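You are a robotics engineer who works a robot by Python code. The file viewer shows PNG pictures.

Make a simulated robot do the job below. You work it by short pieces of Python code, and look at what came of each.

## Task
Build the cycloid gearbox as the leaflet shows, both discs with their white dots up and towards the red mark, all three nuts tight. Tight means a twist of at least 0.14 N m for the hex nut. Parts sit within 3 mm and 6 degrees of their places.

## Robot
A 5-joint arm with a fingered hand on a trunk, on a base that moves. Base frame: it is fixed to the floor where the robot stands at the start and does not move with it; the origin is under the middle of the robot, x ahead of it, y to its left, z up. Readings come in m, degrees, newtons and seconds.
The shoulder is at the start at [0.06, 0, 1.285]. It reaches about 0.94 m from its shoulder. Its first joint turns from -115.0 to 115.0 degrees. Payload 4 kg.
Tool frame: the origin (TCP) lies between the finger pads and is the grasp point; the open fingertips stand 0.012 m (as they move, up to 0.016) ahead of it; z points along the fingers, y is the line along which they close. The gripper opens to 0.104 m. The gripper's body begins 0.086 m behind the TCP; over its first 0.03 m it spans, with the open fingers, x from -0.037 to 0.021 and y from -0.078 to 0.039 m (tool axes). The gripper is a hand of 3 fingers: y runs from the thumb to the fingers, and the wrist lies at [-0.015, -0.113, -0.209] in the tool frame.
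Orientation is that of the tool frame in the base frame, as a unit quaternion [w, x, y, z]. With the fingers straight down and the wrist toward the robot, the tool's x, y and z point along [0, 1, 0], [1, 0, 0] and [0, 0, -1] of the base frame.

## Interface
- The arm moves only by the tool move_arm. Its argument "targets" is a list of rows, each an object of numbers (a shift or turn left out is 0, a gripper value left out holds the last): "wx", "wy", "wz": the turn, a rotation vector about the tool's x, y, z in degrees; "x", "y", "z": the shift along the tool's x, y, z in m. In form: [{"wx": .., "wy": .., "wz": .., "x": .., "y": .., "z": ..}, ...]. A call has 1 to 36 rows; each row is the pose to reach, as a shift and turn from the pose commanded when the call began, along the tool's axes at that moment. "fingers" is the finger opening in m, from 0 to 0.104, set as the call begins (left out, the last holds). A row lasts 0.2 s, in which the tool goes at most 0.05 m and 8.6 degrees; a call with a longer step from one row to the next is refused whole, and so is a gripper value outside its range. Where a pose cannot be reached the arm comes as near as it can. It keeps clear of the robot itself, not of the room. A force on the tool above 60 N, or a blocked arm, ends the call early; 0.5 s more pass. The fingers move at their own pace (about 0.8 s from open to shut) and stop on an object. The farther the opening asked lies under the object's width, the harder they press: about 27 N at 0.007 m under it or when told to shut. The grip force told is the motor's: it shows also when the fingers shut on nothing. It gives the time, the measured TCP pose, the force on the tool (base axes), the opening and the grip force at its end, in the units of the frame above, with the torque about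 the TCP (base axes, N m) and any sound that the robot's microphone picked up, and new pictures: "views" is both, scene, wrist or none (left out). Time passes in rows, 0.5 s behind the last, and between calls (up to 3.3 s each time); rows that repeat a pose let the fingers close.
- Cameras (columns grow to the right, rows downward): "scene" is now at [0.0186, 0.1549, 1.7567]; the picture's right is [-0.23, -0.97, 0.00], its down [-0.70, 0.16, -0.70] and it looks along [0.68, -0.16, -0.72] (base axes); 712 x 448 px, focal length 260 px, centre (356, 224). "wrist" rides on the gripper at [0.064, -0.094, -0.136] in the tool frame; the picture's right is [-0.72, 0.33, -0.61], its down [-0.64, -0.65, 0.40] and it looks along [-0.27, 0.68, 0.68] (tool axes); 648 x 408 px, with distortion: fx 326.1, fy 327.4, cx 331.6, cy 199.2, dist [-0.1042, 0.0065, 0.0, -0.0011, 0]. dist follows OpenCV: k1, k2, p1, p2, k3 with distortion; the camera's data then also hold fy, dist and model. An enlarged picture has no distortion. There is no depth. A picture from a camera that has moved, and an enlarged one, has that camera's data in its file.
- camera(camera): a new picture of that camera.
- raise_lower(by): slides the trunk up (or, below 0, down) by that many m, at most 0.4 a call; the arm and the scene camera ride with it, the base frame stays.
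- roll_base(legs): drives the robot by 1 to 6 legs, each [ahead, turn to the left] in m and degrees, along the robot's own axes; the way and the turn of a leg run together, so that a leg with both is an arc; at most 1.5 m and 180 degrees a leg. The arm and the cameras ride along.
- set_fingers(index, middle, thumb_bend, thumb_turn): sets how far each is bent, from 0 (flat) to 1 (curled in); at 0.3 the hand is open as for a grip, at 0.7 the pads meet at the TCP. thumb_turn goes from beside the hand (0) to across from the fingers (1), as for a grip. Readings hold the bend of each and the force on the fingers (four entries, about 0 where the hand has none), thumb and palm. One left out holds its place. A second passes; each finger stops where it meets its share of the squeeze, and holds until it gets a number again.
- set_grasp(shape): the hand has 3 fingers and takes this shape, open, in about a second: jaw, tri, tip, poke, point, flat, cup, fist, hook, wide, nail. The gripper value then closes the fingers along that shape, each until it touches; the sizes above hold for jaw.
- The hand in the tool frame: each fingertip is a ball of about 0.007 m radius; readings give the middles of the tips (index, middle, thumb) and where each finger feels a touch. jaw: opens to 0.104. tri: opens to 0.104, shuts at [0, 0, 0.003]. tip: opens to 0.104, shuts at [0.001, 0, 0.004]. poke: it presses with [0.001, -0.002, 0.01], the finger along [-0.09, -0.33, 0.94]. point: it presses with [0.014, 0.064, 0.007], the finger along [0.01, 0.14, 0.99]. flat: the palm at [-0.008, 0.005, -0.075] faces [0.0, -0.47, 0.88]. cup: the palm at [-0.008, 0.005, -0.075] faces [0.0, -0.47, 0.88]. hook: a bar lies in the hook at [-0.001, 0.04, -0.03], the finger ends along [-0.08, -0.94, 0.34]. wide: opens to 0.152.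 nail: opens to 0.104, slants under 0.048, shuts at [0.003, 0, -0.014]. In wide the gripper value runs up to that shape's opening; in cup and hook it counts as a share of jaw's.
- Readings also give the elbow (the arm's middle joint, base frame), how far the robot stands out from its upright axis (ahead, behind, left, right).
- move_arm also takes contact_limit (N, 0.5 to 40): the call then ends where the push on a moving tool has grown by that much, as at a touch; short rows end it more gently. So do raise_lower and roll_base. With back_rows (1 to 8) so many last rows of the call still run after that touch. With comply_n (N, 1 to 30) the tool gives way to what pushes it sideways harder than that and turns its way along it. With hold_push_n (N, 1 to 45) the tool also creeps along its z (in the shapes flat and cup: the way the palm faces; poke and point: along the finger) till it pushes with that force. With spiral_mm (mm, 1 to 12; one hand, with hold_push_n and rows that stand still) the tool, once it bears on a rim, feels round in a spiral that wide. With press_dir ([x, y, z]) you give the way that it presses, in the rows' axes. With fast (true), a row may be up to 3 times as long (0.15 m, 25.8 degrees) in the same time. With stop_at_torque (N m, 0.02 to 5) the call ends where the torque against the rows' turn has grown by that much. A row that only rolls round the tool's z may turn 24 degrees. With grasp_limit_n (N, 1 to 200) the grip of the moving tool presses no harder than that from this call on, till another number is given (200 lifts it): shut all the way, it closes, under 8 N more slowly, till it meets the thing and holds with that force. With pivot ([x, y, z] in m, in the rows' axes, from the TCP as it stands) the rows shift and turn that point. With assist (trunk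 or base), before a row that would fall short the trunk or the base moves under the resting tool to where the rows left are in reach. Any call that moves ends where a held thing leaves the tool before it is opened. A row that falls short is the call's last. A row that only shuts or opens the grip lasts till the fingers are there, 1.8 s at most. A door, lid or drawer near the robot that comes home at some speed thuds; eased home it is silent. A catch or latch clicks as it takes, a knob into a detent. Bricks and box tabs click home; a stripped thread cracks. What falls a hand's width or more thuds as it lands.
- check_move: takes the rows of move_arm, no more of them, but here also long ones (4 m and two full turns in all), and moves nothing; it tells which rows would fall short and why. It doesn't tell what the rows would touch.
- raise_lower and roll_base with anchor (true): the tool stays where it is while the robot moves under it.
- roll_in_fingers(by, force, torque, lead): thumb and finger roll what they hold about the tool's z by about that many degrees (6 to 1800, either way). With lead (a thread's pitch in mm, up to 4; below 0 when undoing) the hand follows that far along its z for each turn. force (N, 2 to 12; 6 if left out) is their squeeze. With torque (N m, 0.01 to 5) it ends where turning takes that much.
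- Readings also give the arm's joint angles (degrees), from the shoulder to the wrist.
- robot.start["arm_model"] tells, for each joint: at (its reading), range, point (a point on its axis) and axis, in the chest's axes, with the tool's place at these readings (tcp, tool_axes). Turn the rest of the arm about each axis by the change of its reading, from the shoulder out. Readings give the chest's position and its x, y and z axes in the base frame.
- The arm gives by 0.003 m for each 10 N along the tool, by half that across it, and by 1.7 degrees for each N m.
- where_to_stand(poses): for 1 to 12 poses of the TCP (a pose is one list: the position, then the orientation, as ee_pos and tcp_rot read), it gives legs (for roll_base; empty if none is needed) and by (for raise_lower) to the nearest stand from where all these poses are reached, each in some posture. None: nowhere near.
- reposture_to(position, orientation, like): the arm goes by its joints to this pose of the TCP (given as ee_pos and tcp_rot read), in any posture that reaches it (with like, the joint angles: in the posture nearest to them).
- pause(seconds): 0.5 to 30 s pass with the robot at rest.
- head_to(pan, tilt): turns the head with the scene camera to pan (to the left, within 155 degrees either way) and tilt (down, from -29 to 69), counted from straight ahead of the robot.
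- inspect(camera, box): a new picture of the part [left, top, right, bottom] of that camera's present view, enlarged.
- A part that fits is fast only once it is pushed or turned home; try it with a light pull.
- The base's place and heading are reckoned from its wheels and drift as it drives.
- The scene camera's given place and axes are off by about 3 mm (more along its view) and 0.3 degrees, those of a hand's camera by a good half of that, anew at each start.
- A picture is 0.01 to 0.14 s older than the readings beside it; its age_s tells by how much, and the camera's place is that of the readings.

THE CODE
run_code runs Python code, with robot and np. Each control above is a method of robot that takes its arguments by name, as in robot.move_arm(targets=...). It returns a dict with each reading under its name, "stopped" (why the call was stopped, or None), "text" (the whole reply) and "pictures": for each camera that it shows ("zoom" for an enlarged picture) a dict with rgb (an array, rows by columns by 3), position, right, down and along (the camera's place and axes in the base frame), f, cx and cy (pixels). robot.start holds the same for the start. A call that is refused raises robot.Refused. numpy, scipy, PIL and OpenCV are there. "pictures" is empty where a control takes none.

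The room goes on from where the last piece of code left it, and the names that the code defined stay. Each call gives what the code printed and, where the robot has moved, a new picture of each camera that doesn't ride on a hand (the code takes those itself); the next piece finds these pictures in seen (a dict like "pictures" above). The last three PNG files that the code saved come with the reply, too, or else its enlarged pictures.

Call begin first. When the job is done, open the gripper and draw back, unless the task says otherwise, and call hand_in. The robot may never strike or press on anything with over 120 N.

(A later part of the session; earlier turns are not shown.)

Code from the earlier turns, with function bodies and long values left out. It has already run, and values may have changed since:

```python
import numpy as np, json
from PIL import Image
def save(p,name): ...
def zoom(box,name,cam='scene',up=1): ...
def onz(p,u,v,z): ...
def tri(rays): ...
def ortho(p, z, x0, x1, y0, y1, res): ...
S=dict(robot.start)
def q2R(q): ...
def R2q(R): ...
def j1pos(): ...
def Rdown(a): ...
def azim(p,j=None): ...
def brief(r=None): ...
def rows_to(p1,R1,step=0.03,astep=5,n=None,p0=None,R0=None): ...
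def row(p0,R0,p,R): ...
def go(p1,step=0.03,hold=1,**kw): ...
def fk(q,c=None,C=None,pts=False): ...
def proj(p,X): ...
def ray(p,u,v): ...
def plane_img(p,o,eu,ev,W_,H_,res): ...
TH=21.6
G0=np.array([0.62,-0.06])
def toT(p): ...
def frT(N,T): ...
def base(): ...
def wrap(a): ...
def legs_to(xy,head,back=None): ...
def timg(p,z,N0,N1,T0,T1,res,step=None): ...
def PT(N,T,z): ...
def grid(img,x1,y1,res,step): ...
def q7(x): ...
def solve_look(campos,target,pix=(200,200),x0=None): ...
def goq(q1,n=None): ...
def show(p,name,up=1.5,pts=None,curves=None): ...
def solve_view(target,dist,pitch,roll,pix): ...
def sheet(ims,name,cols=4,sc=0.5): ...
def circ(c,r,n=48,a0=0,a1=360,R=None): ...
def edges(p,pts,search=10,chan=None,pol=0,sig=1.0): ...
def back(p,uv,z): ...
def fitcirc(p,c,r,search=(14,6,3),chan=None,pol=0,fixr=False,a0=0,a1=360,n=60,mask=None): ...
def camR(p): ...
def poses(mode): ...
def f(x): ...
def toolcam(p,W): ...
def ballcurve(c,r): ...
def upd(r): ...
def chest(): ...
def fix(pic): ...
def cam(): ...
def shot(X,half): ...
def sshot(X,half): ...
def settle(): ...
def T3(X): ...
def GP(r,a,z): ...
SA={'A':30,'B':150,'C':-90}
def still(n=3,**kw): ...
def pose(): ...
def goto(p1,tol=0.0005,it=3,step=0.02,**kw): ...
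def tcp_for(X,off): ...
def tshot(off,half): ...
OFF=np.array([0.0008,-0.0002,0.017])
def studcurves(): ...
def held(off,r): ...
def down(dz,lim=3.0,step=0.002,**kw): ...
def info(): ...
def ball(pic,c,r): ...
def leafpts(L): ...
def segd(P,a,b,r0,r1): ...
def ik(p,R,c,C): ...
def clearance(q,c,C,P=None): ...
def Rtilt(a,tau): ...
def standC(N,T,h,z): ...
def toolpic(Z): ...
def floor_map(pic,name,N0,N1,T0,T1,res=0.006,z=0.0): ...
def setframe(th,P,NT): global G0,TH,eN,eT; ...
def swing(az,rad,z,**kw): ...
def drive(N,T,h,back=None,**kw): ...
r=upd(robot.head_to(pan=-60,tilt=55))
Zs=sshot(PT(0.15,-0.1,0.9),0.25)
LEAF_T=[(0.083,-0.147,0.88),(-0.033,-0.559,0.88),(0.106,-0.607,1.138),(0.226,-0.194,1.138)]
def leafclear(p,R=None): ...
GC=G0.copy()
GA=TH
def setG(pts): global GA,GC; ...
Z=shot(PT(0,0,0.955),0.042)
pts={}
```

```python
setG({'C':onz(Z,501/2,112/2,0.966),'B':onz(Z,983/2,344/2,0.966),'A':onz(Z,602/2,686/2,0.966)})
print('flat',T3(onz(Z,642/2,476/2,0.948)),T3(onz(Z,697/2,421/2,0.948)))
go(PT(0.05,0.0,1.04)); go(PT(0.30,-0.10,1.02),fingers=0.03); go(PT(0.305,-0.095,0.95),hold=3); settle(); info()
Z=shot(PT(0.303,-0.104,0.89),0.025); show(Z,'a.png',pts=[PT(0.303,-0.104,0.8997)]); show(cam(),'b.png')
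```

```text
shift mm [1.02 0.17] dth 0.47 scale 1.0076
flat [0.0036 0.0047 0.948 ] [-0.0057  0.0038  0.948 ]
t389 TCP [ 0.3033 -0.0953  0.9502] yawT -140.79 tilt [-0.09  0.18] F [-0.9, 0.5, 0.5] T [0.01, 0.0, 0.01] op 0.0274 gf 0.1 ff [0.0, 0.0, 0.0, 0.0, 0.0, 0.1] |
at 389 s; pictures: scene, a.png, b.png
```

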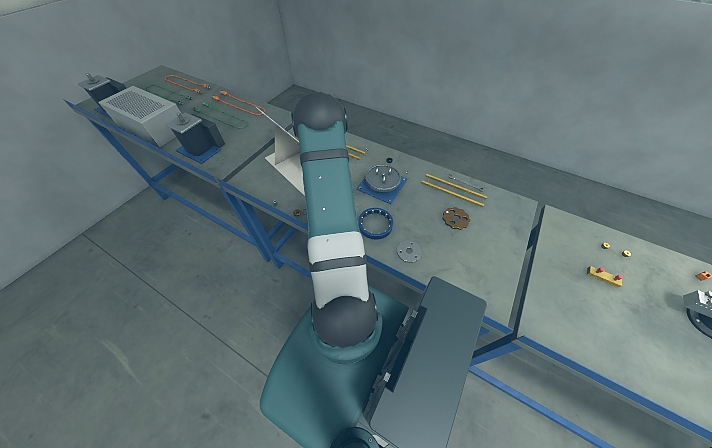

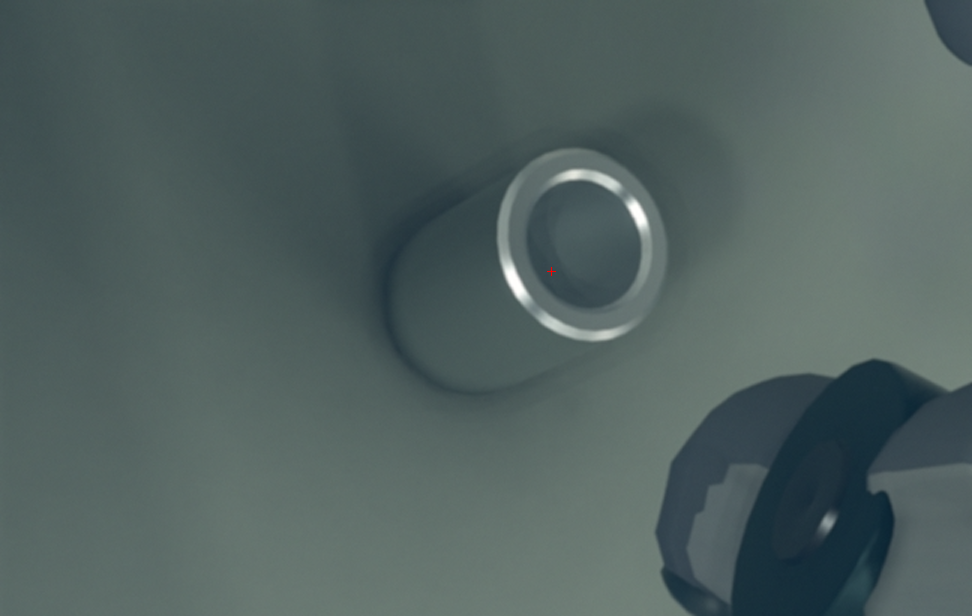

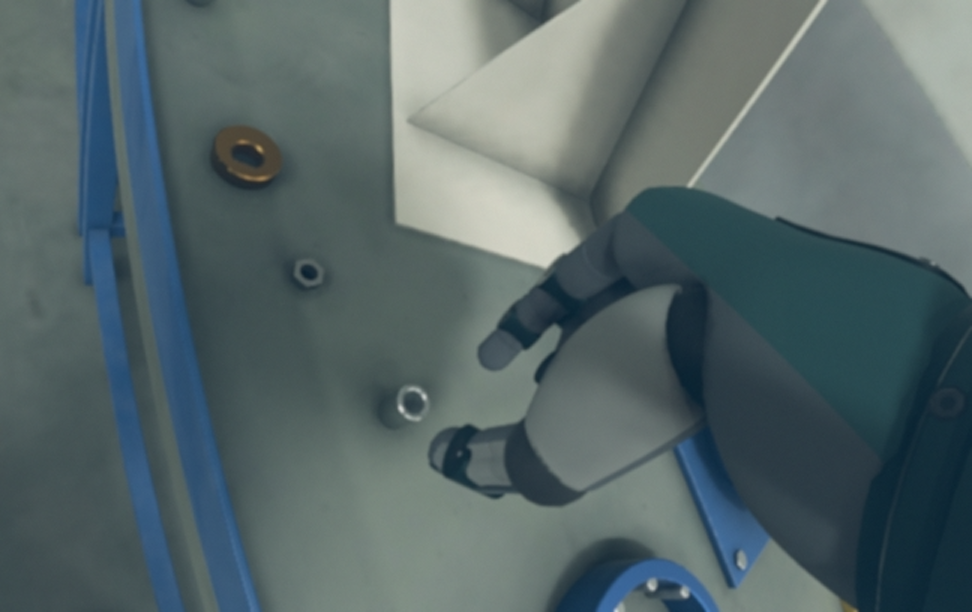

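```python
def pick_sleeve(X):
    g=tcp_for(np.r_[X[:2],0.893],[0.0008,-0.0005,0.004])
    goto(g+[0,0,0.05],fingers=0.028)
    r=down(0.05,lim=3,step=0.004); info()
    if r['stopped']: return False
    goto(g,it=2); info()
    Z=shot(X-[0,0,0.008],0.025); show(Z,'a.png',curves=[circ(X,0.0053),circ(X,0.008)])
    r=still(8,fingers=0.0,grasp_limit_n=8); info(); print(S['fingertips'])
    p,R=pose(); go(p+[0,0,0.03],step=0.008,hold=0); go(p+[0,0,0.13]); info()
    return True
S1=onz(Z,583/1.5,244/1.5,0.8997); print(T3(S1))
if pick_sleeve(S1):
    go(PT(0.15,-0.02,1.03))
    g=tcp_for(GP(0.034,-90,0.972),OFF)
    go(g+[0,0,0.03]); goto(g,step=0.01); settle(); info()
    Z=shot(GP(0.034,-90,0.965),0.035)
    show(Z,'b.png',up=2,curves=studcurves()+[held(OFF,0.008),held(OFF-[0,0,0.02],0.008)])
```

```text
[ 0.2994 -0.1055  0.8997]
t394 TCP [ 0.2994 -0.1056  0.8978] yawT -140.23 tilt [-0.03  0.09] F [-0.5, -0.2, 0.1] T [-0.02, -0.02, -0.01] op 0.0263 gf 0.0 ff [0.0, 0.0, 0.0, 0.1, 0.0, 0.1] | 
t396 TCP [ 0.2994 -0.1055  0.8963] yawT -140.62 tilt [ 0.23 -0.53] F [-0.6, -1.3, -0.3] T [-0.01, 0.03, 0.0] op 0.0263 gf 0.0 ff [0.0, 0.0, 0.0, 0.2, 0.1, 0.0] | 
t398 TCP [ 0.2994 -0.1055  0.8963] yawT -140.62 tilt [ 0.23 -0.53] F [0.3, -0.1, 0.0] T [-0.01, 0.02, 0.0] op 0.0081 gf 8.0 ff [7.2, 0.0, 0.0, 0.1, 7.2, 0.0] | 
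[[0.0015, 0.0103, 0.0055], [-0.0091, -0.0029, -0.0578], [0.0009, -0.0148, 0.0019]]
t401 TCP [ 0.2995 -0.1034  1.0272] yawT -140.25 tilt [-0.14  0.08] F [0.0, 0.6, -0.2] T [0.02, 0.0, -0.01] op 0.0099 gf 8.3 ff [7.7, 0.0, 0.0, 0.0, 7.7, 0.0] | 
t408 TCP [-6.000e-04 -3.360e-02  9.882e-01] yawT -159.77 tilt [ 0.17 -0.22] F [0.7, -0.3, -0.5] T [0.01, 0.01, 0.0] op 0.0096 gf 7.9 ff [7.7, 0.0, 0.0, 0.1, 7.7, 0.1] |
at 408 s; pictures: scene, a.png, b.png
```

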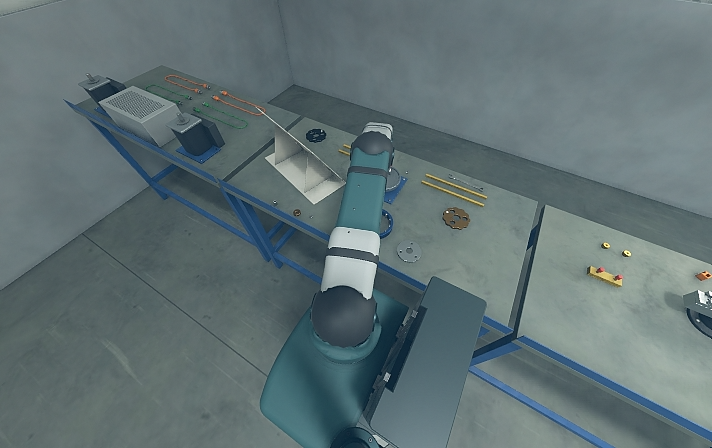

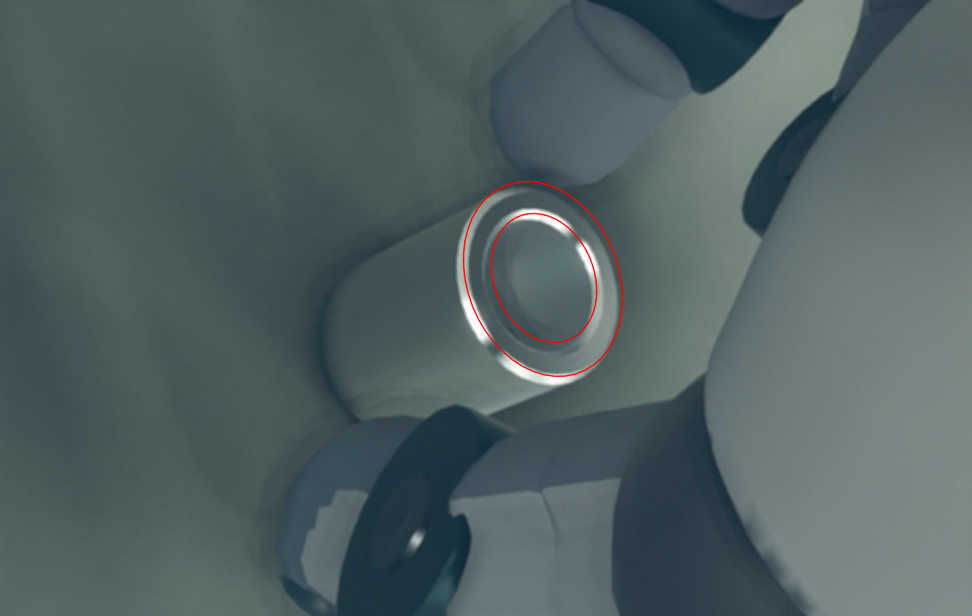

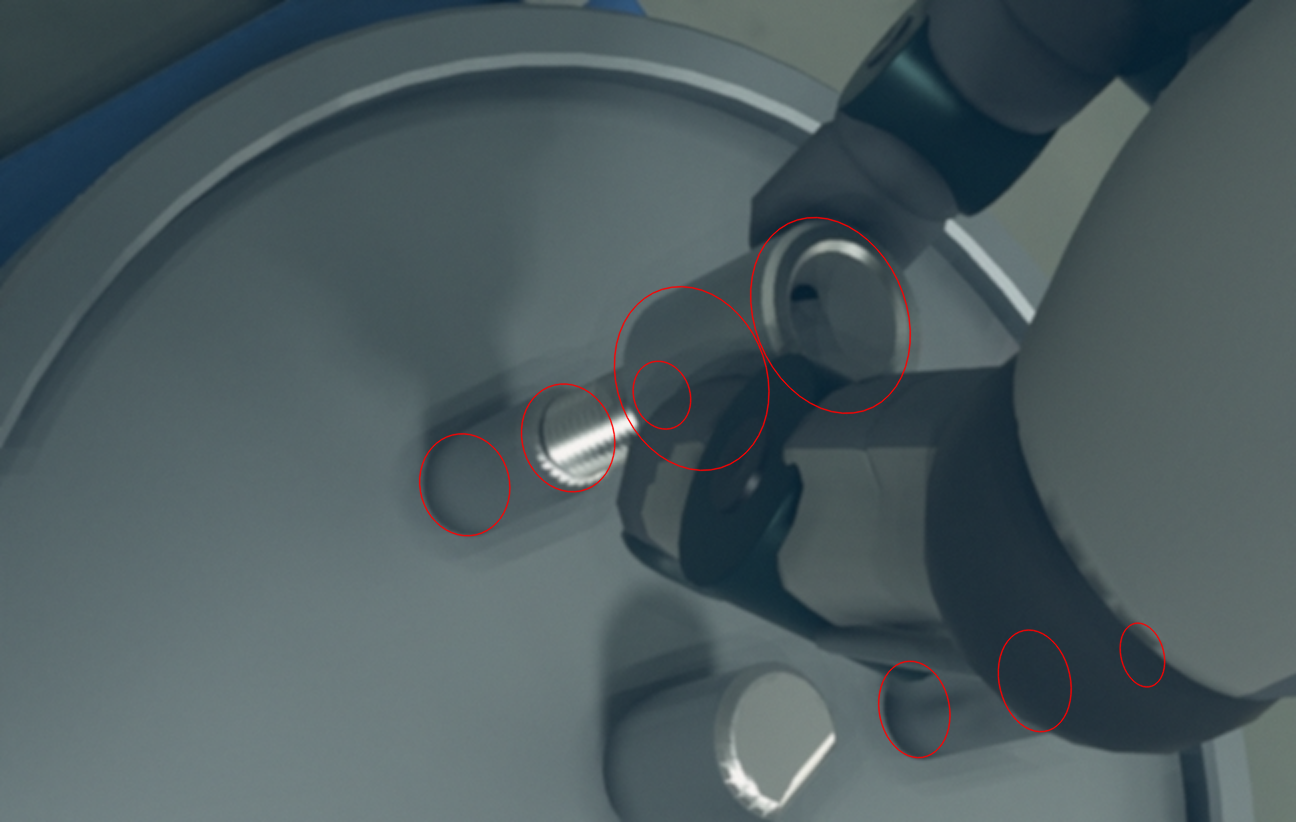

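```python
def seat_sleeve(a):
    r=down(0.018); info()
    if not r['stopped']: r=down(0.027,step=0.0015); info()
    Z=shot(GP(0.034,a,0.945),0.035); show(Z,'a.png',up=2,curves=studcurves())
    if pose()[0][2]<0.9485:
        still(4,fingers=0.026); p,R=pose(); go(p+[0,0,0.06],step=0.012); info(); return True
ok=seat_sleeve(-90)
if ok:
    go(PT(0.05,0,1.03)); go(PT(0.3,-0.1,1.02)); go(PT(0.345,-0.25,1.0),fingers=0.028); go(PT(0.35,-0.335,0.975),hold=3); settle(); info()
    Z=shot(PT(0.345,-0.355,0.89),0.06); show(Z,'b.png',pts=[PT(0.345,-0.355,0.8997)]); show(cam(),'c.png')
```

```text
t410 TCP [-0.001  -0.0332  0.9698] yawT -159.78 tilt [ 0.1 -0.2] F [0.5, -0.2, -0.8] T [-0.02, 0.01, -0.01] op 0.0113 gf 8.1 ff [7.6, 0.1, 0.0, 0.0, 7.6, 0.0] | 
t415 TCP [-5.000e-04 -3.330e-02  9.452e-01] yawT -159.78 tilt [ 0.1 -0.2] F [-0.5, 0.6, 1.7] T [-0.01, 0.01, -0.02] op 0.0111 gf 8.2 ff [7.1, 0.0, 0.0, 0.0, 7.6, 0.0] | stopped in row 18: touch
t418 TCP [-8.0000e-04 -3.4200e-02  1.0049e+00] yawT -159.77 tilt [ 0.16 -0.17] F [0.2, -0.6, 0.1] T [-0.01, 0.0, 0.0] op 0.0263 gf 0.1 ff [0.1, 0.1, 0.0, 0.0, 0.0, 0.0] | 
t425 TCP [ 0.3496 -0.3331  0.9747] yawT -122.22 tilt [-0.   -0.12] F [-0.6, -0.1, -0.4] T [0.03, 0.0, -0.02] op 0.0265 gf 0.1 ff [0.0, 0.0, 0.1, 0.1, 0.1, 0.1] |
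at 425 s; pictures: scene, a.png, b.png, c.png
```

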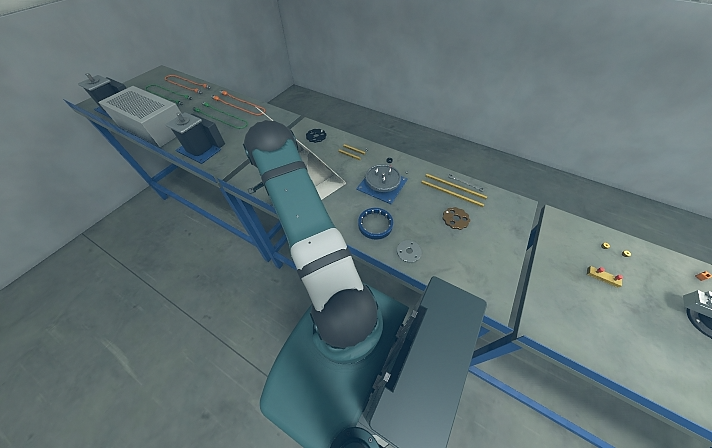

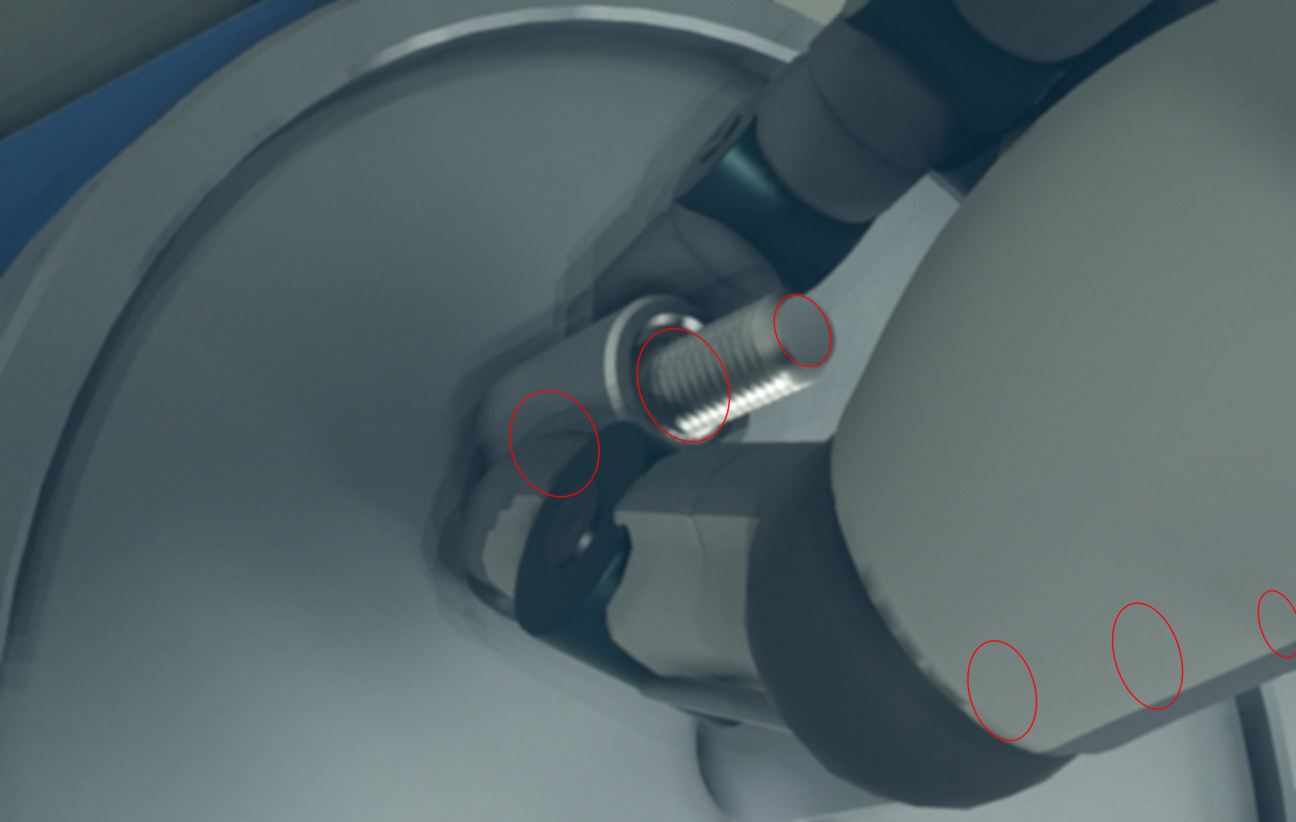

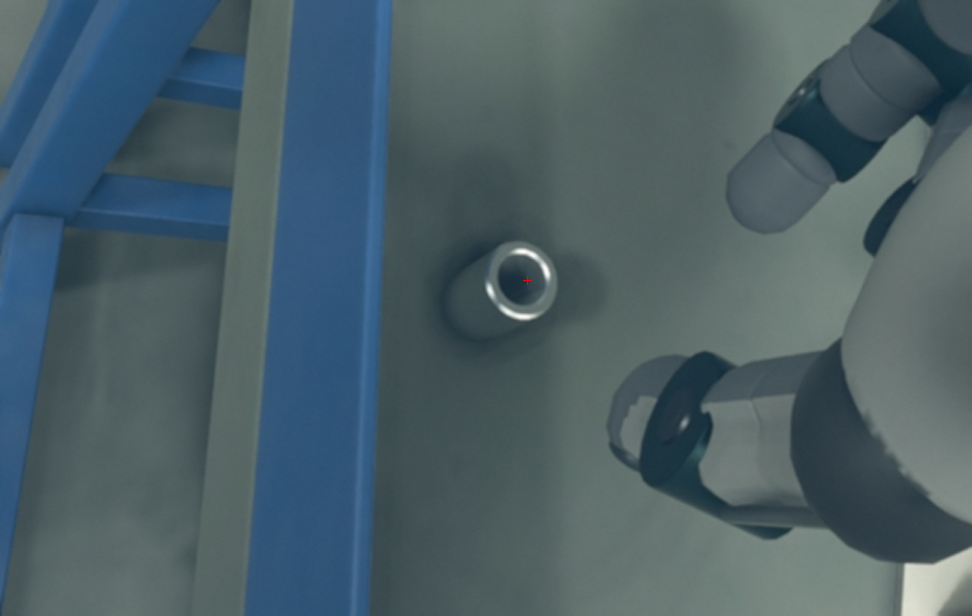

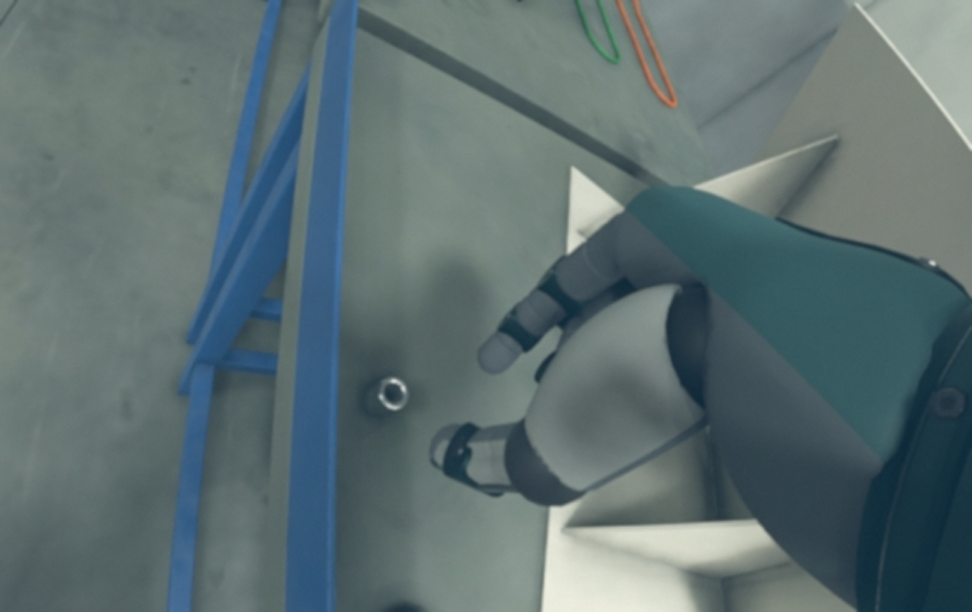

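```python
S3=onz(Z,521/1.5,280/1.5,0.8997); print(T3(S3))
print(T3(onz(Z,270/1.5,280/1.5,0.88)),[T3(onz(Z,386/1.5,280/1.5,z)) for z in (0.92,0.93,0.94)])
g=tcp_for(np.r_[S3[:2],0.96],[0.0008,-0.0005,0.004]); goto(g); settle()
Z=shot(S3,0.03); c=fitcirc(Z,S3,0.0053,search=(8,4,3)); print(T3(c[0]),c[1:3])
show(Z,'b.png',curves=[circ(c[0],0.0053)])
```

```text
[ 0.3464 -0.355   0.8997]
[ 0.3892 -0.3569  0.88  ] [array([ 0.3821, -0.3464,  0.92  ]), array([ 0.386 , -0.3433,  0.93  ]), array([ 0.3899, -0.3402,  0.94  ])]
[ 0.3466 -0.3548  0.8997] (np.float64(0.0053460602988549), 0.010867773018101694)
at 428 s; pictures: scene, b.png
```

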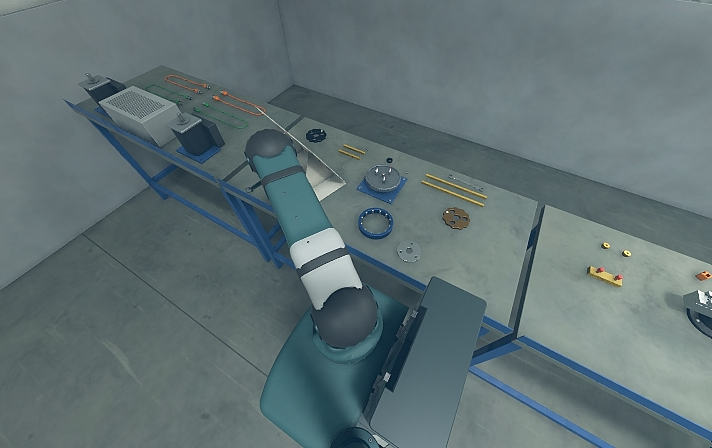

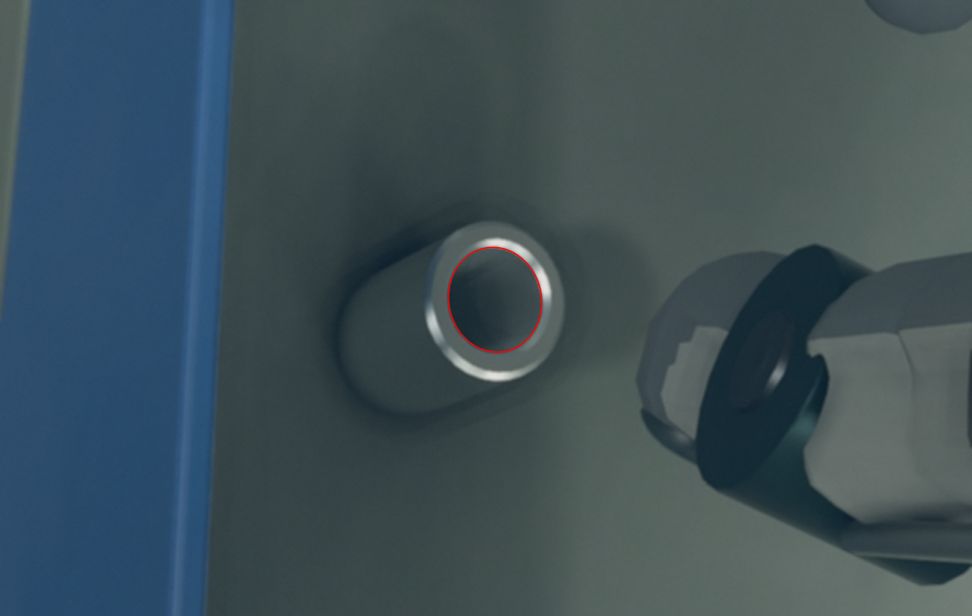

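```python
S3=c[0]
if pick_sleeve(S3):
    go(PT(0.34,-0.2,1.03)); go(PT(0.3,-0.08,1.03)); go(PT(0.1,0.0,1.03))
    g=tcp_for(GP(0.034,150,0.972),OFF)
    go(g+[0,0,0.035]); goto(g,step=0.01); settle(); info()
    Z=shot(GP(0.034,150,0.965),0.035)
    show(Z,'b.png',up=2,curves=studcurves()+[held(OFF,0.008),held(OFF-[0,0,0.02],0.008)])
```

```text
t434 TCP [ 0.3446 -0.3558  0.8974] yawT -121.68 tilt [ 0.07 -0.23] F [0.1, -0.2, 0.1] T [0.05, -0.02, 0.01] op 0.0265 gf 0.1 ff [0.0, 0.0, 0.0, 0.1, 0.1, 0.0] | 
t436 TCP [ 0.3456 -0.3552  0.8965] yawT -121.49 tilt [0.01 0.13] F [0.4, -0.3, 0.5] T [0.0, 0.01, 0.02] op 0.0265 gf 0.1 ff [0.0, 0.1, 0.0, 0.0, 0.0, 0.0] | 
t438 TCP [ 0.3455 -0.3556  0.8972] yawT -121.49 tilt [0.02 0.2 ] F [0.1, -0.3, -0.5] T [-0.01, -0.01, -0.02] op 0.0087 gf 8.0 ff [7.5, 0.0, 0.0, 0.0, 7.6, 0.1] | 
[[0.0009, 0.0102, 0.0051], [-0.0077, -0.0025, -0.0578], [0.0003, -0.0145, 0.0028]]
t441 TCP [ 0.3452 -0.3546  1.0265] yawT -121.50 tilt [-0.04 -0.13] F [-0.6, 0.4, 0.4] T [-0.03, 0.01, -0.02] op 0.0086 gf 7.9 ff [7.5, 0.1, 0.0, 0.0, 7.6, 0.1] | 
t452 TCP [-0.0296  0.0176  0.9902] yawT -163.97 tilt [ 0.04 -0.23] F [-0.3, 0.0, -0.9] T [-0.02, -0.01, -0.01] op 0.0086 gf 7.8 ff [7.4, 0.0, 0.1, 0.0, 7.5, 0.0] |
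at 452 s; pictures: scene, a.png, b.png
```

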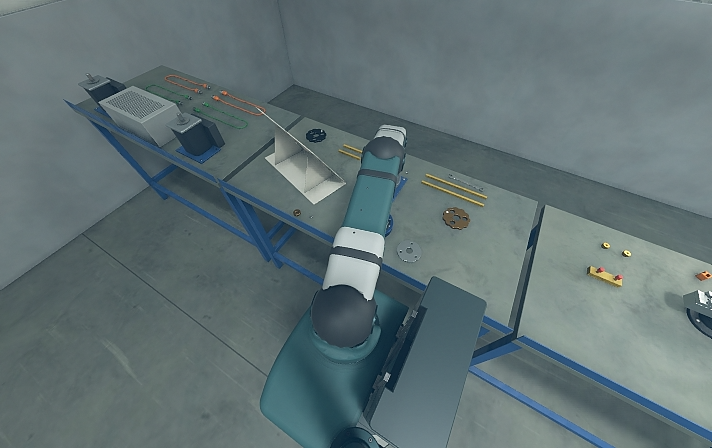

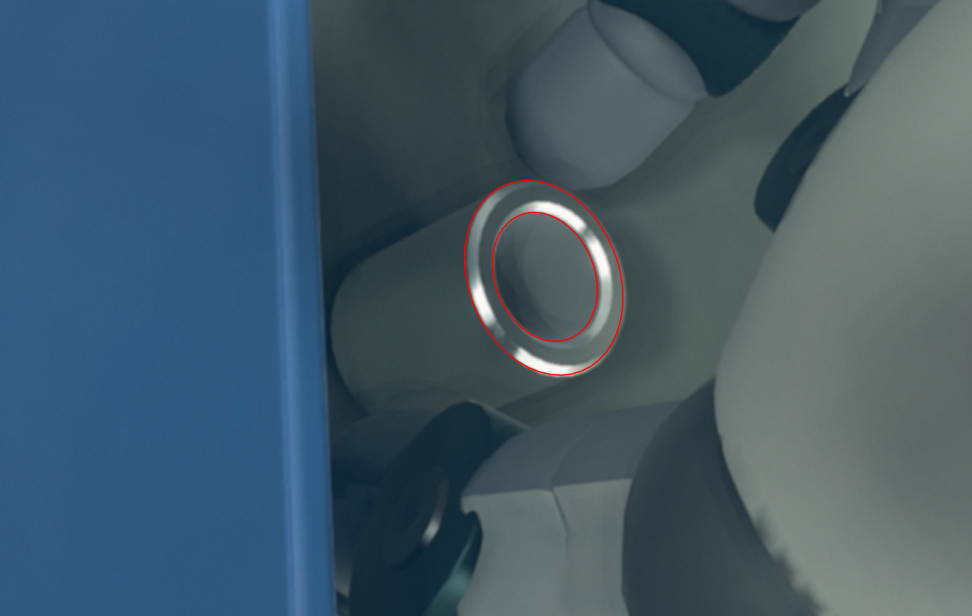

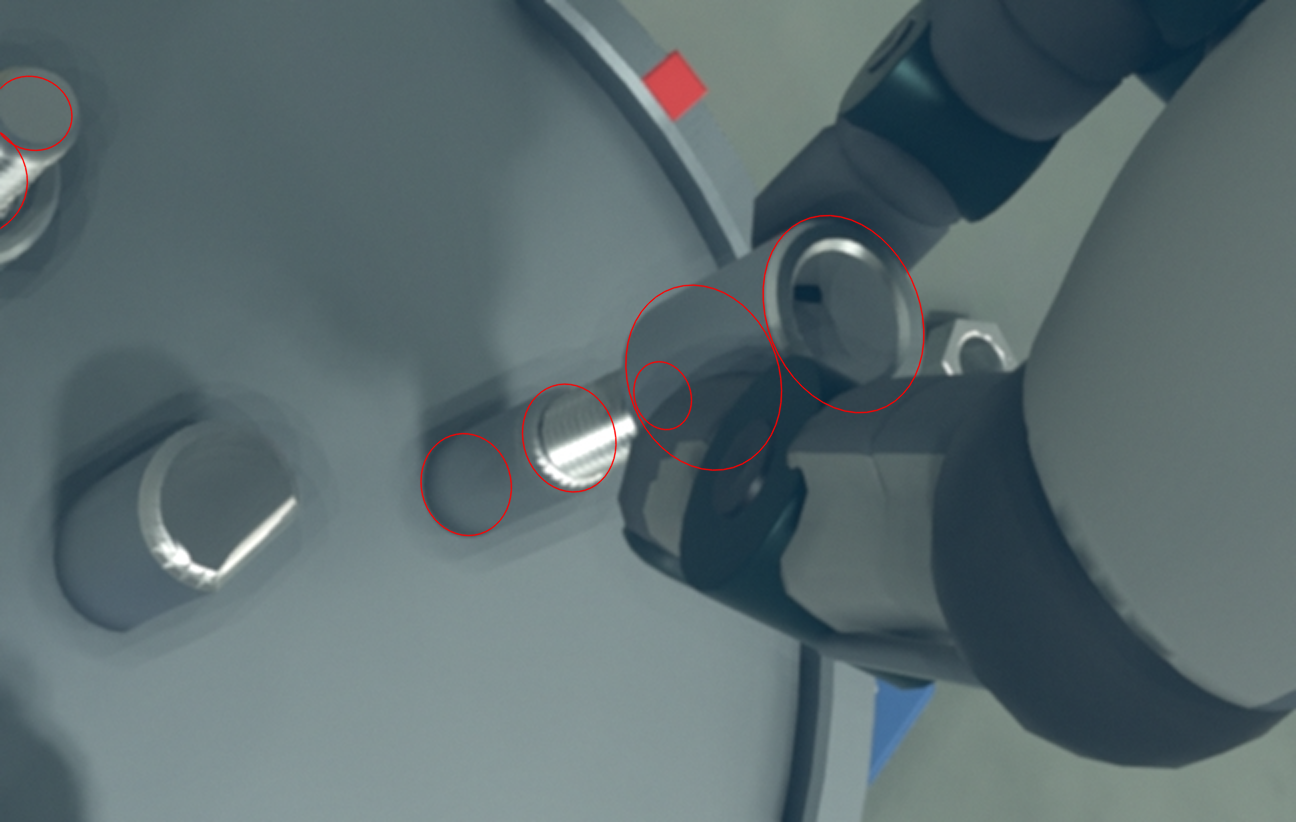

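```python
ok=seat_sleeve(150)
if ok:
    go(PT(-0.01,0.04,1.04)); go(PT(-0.035,0.07,1.04),hold=3); settle(); info()
    Z=shot(PT(0,0,0.947),0.02); ZSH=Z; show(Z,'b.png')
    Image.fromarray(timg(Z,0.9485,-0.012,0.012,-0.014,0.014,0.00003,0.002)).save('c.png')
```

```text
t454 TCP [-0.03    0.0174  0.9717] yawT -163.97 tilt [ 0.09 -0.22] F [0.1, 0.2, 0.2] T [0.04, 0.0, 0.01] op 0.011 gf 7.8 ff [8.1, 0.1, 0.0, 0.0, 8.0, 0.0] | 
t458 TCP [-0.0296  0.0174  0.9455] yawT -164.07 tilt [ 0.06 -0.12] F [0.7, 1.3, 1.7] T [-0.02, 0.01, -0.02] op 0.0102 gf 7.9 ff [7.6, 0.0, 0.0, 0.0, 7.9, 0.1] | 
t462 TCP [-0.0286  0.0165  1.0026] yawT -164.08 tilt [0.13 0.34] F [0.5, 0.1, 0.1] T [0.02, -0.01, -0.02] op 0.0244 gf 0.1 ff [0.0, 0.0, 0.0, 0.0, 0.1, 0.0] | 
t464 TCP [-0.0349  0.0709  1.0396] yawT -168.23 tilt [0.2  0.09] F [-0.6, 0.6, 0.6] T [-0.02, -0.04, 0.02] op 0.0244 gf 0.1 ff [0.0, 0.1, 0.1, 0.0, 0.1, 0.0] |
at 464 s; pictures: scene, a.png, b.png, c.png
```

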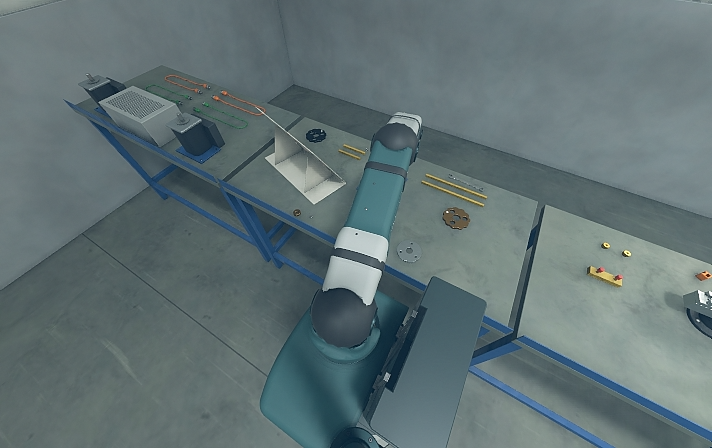

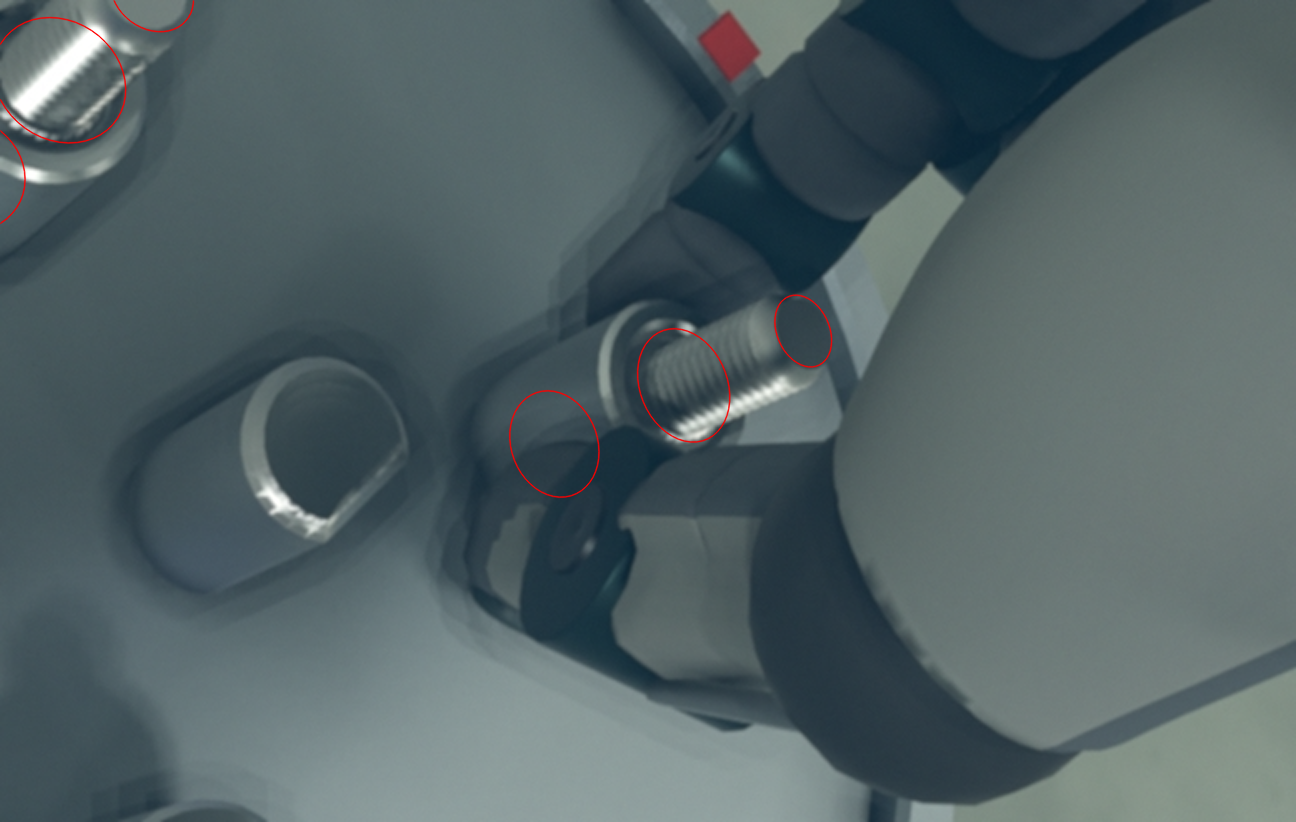

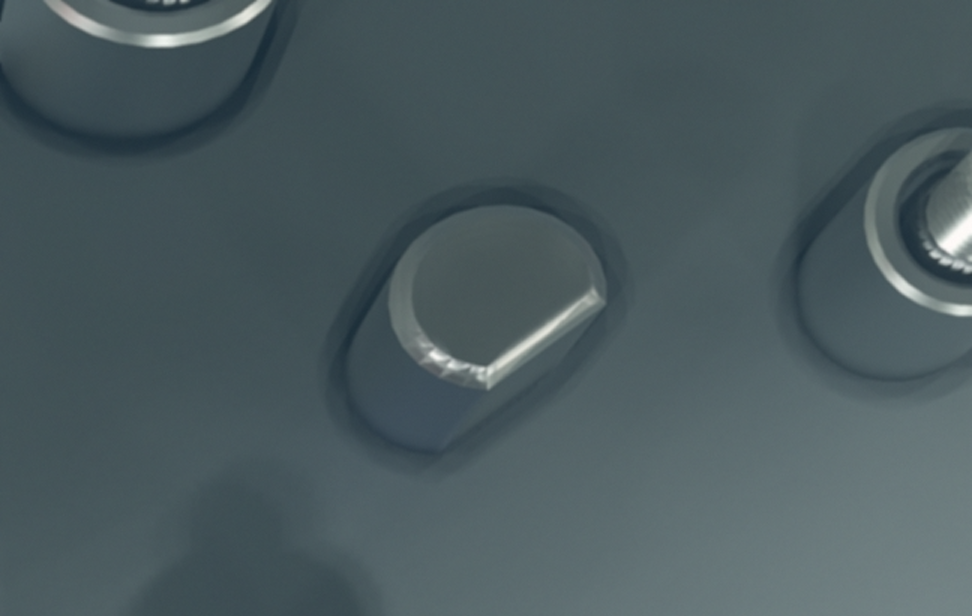

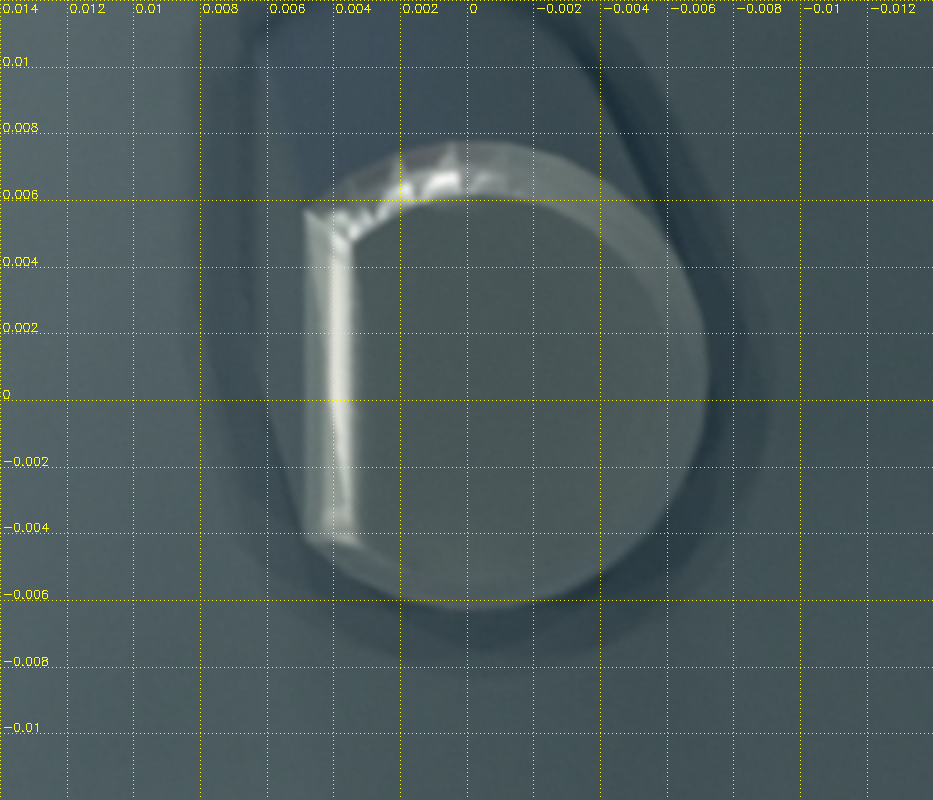

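```python
go(PT(0.1,0.03,1.04)); go(PT(0.29,-0.08,1.02)); go(PT(0.32,-0.2,0.98),hold=3); settle(); info()
ZC1=shot(PT(0.339,-0.238,0.889),0.025); show(ZC1,'a.png')
Image.fromarray(timg(ZC1,0.889,0.315,0.363,-0.266,-0.21,0.00006,0.004)).save('b.png')
ZN3=shot(PT(0.325,-0.172,0.884),0.02); show(ZN3,'c.png')
```

```text
t470 TCP [ 0.3209 -0.2012  0.9792] yawT -131.71 tilt [-0.02  0.1 ] F [0.5, -0.4, -0.1] T [0.06, 0.01, 0.02] op 0.0244 gf 0.0 ff [0.1, 0.0, 0.0, 0.0, 0.0, 0.0] |
at 470 s; pictures: scene, a.png, b.png, c.png
```

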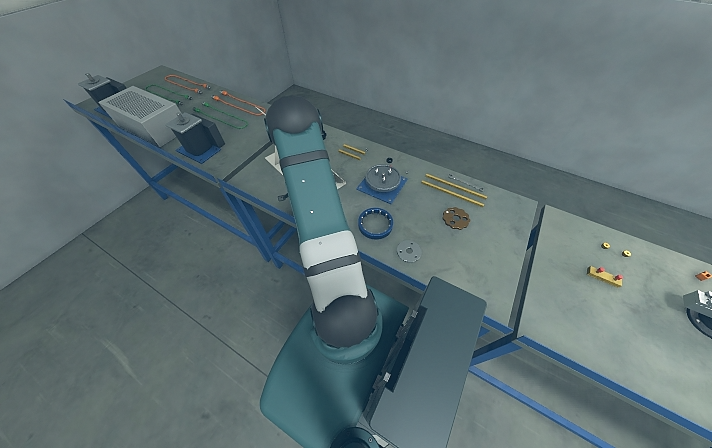

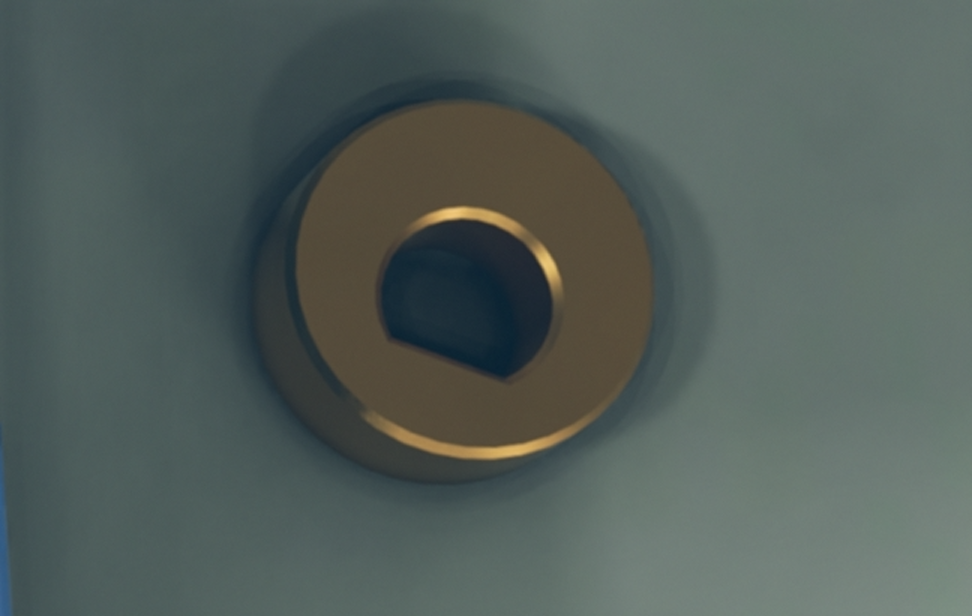

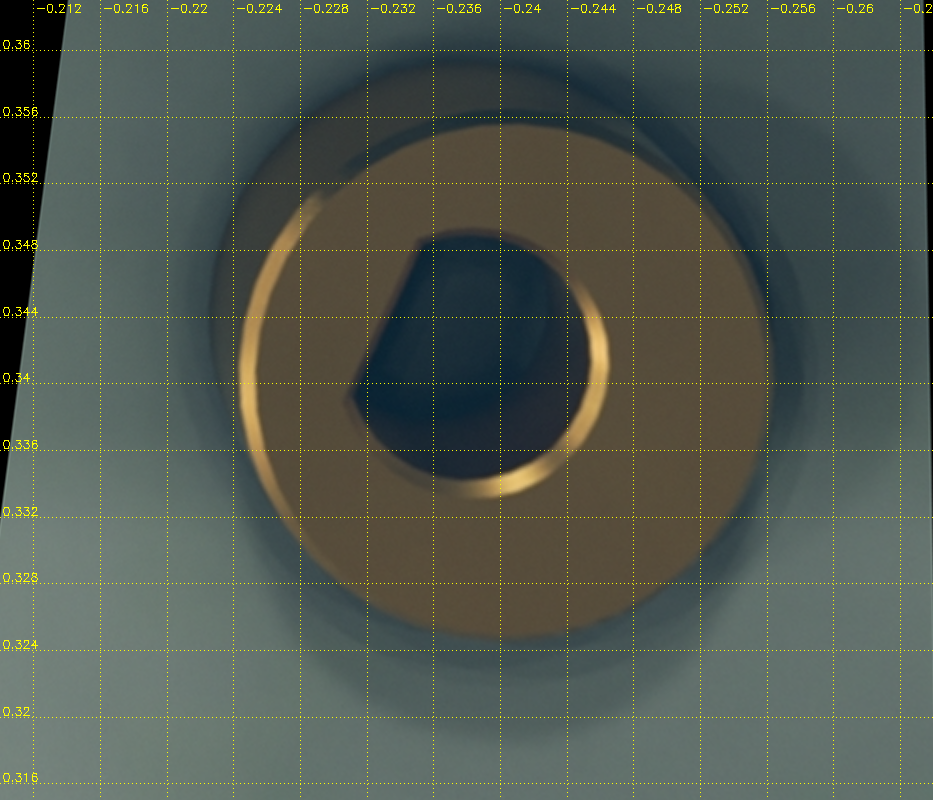

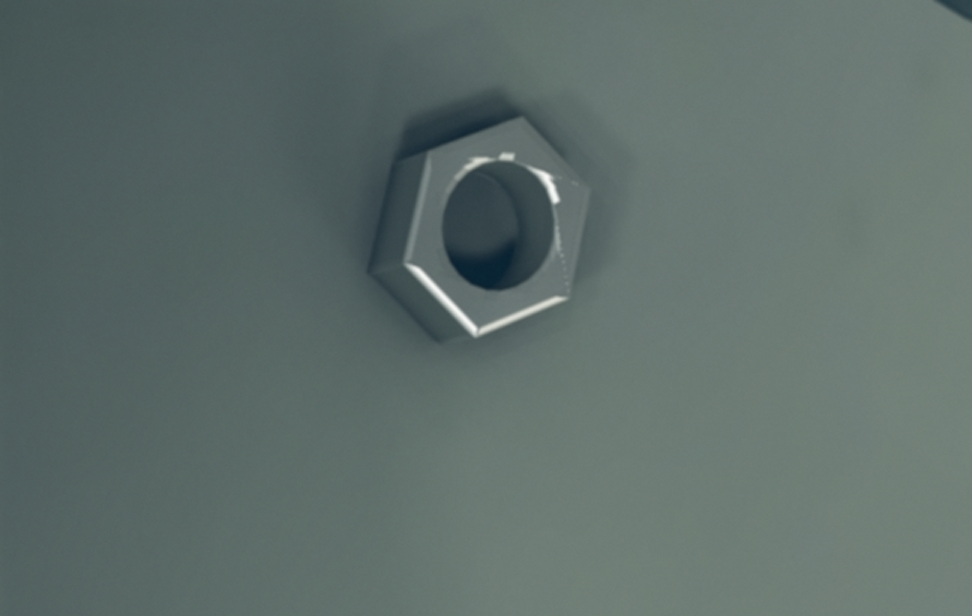

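```python
CB=PT(0.3402,-0.2406,0.889)
g=tcp_for(np.r_[CB[:2],0.8885],[0.0005,-0.0005,0.004]); print(leafclear(g))
goto(g+[0,0,0.055],fingers=0.042); info()
r=down(0.047,lim=3,step=0.004); info()
if not r['stopped']:
    goto(g+[0,0,0.006],it=1); r=down(0.009,lim=1.5,step=0.001); info(); print(S['fingertips'],S.get('touch'))
Z=shot(CB,0.035); show(Z,'a.png',curves=[circ(CB,0.0155)])
```

```text
('palm', np.float64(0.079), [39.0, 66.0, 0.0, 93.0, 0.0, -16.0, 0.0])
t472 TCP [ 0.3392 -0.2408  0.9473] yawT -128.04 tilt [0.13 0.08] F [0.2, -0.3, 0.5] T [0.01, 0.0, 0.01] op 0.0419 gf 0.1 ff [0.1, 0.0, 0.1, 0.0, 0.0, 0.0] | 
t475 TCP [ 0.3396 -0.2407  0.9009] yawT -128.04 tilt [0.13 0.08] F [-0.9, 0.2, 0.1] T [0.01, -0.02, -0.01] op 0.0419 gf 0.0 ff [0.0, 0.0, 0.0, 0.0, 0.0, 0.0] | 
t479 TCP [ 0.3387 -0.2413  0.8919] yawT -127.78 tilt [-0.09 -0.04] F [0.1, 0.0, 1.2] T [0.02, 0.0, 0.02] op 0.0421 gf 0.0 ff [0.0, 0.0, 0.1, 0.0, 0.7, 0.0] | stopped in row 8: touch
[[-0.0005, 0.0278, 0.0034], [-0.0092, -0.004, -0.0471], [-0.0007, -0.0288, 0.0037]] [None, None, [0.0043, -0.0321, 0.0114]]
at 479 s; pictures: scene, a.png
```

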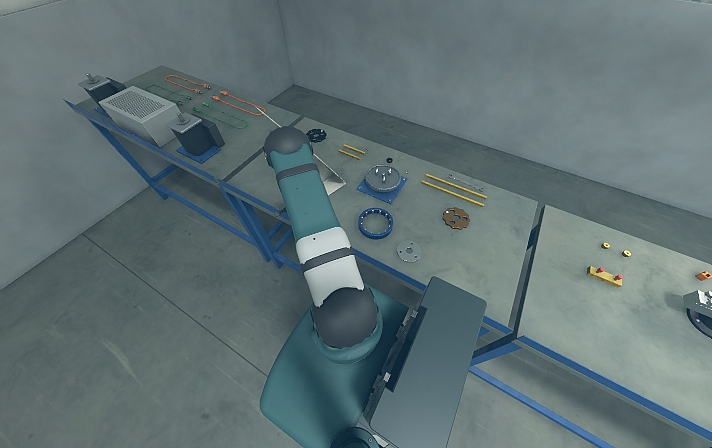

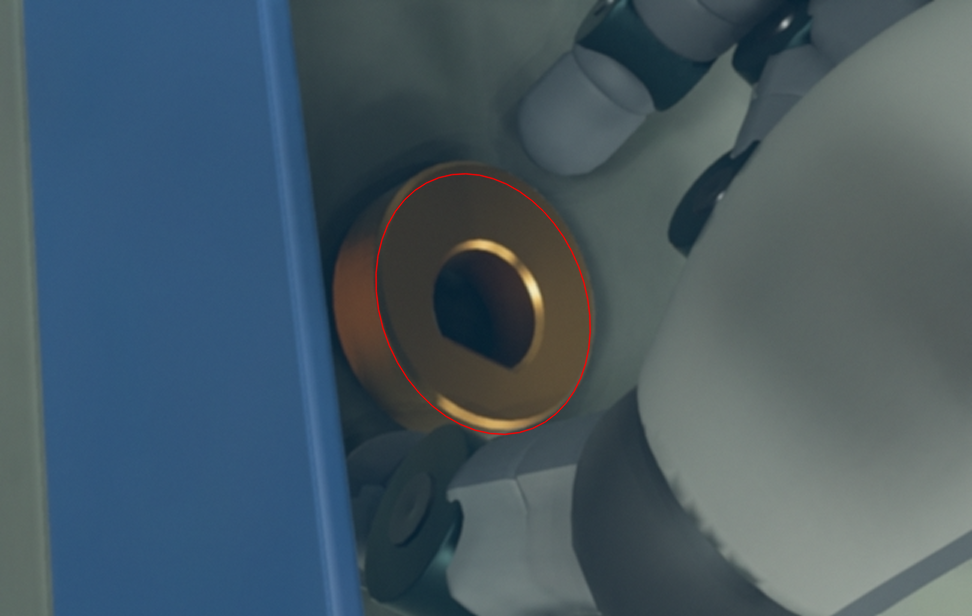

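```python
def totool(X): p,R=pose(); return R.T@(np.array(X)-p)
def rel(d,n=2,**kw):
    """shift along the tool axes"""
    return upd(robot.move_arm(targets=[dict(x=float(d[0]),y=float(d[1]),z=float(d[2]))]*n,**kw))
c=fitcirc(Z,CB,0.0153,search=(10,5,3),chan=(1,0,-1)); print(totool(c[0]),c[1:3])
dx=totool(c[0])[0]-0.0003
if abs(dx)>0.0007: rel([dx,0,0],3)
r=still(8,fingers=0.0,grasp_limit_n=8); info(); print(S['fingertips'],S.get('touch'))
p,R=pose(); go(p+[0,0,0.012],step=0.004,hold=2); info(); print(S['fingertips'],S.get('touch'))
Z=shot(pose()[0],0.03); show(Z,'a.png')
```

```text
[ 0.0012167  -0.00039093  0.0028945 ] (np.float64(0.016034257199764108), 0.06420737732964164)
t482 TCP [ 0.3386 -0.2417  0.892 ] yawT -127.76 tilt [-0.05 -0.04] F [0.3, 0.1, 0.8] T [0.03, 0.0, 0.02] op 0.0294 gf 8.1 ff [6.4, 0.0, 0.0, 0.0, 7.0, 0.1] | 
[[-0.0004, 0.022, 0.0038], [-0.0088, -0.0045, -0.0564], [0.0004, -0.0209, 0.0037]] [[0.0006, 0.0172, 0.0037], None, [0.0002, -0.0163, 0.0045]]
t483 TCP [ 0.3395 -0.2416  0.9044] yawT -127.73 tilt [-0.04 -0.05] F [0.7, -0.6, -1.2] T [0.02, 0.02, -0.02] op 0.0294 gf 8.1 ff [6.2, 0.0, 0.1, 0.0, 6.2, 0.0] | 
[[-0.0004, 0.022, 0.0038], [-0.0086, -0.0035, -0.0587], [0.0004, -0.0209, 0.0037]] [[0.0007, 0.0169, 0.0038], None, [-0.0018, -0.014, 0.0027]]
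at 483 s; pictures: scene, a.png
```

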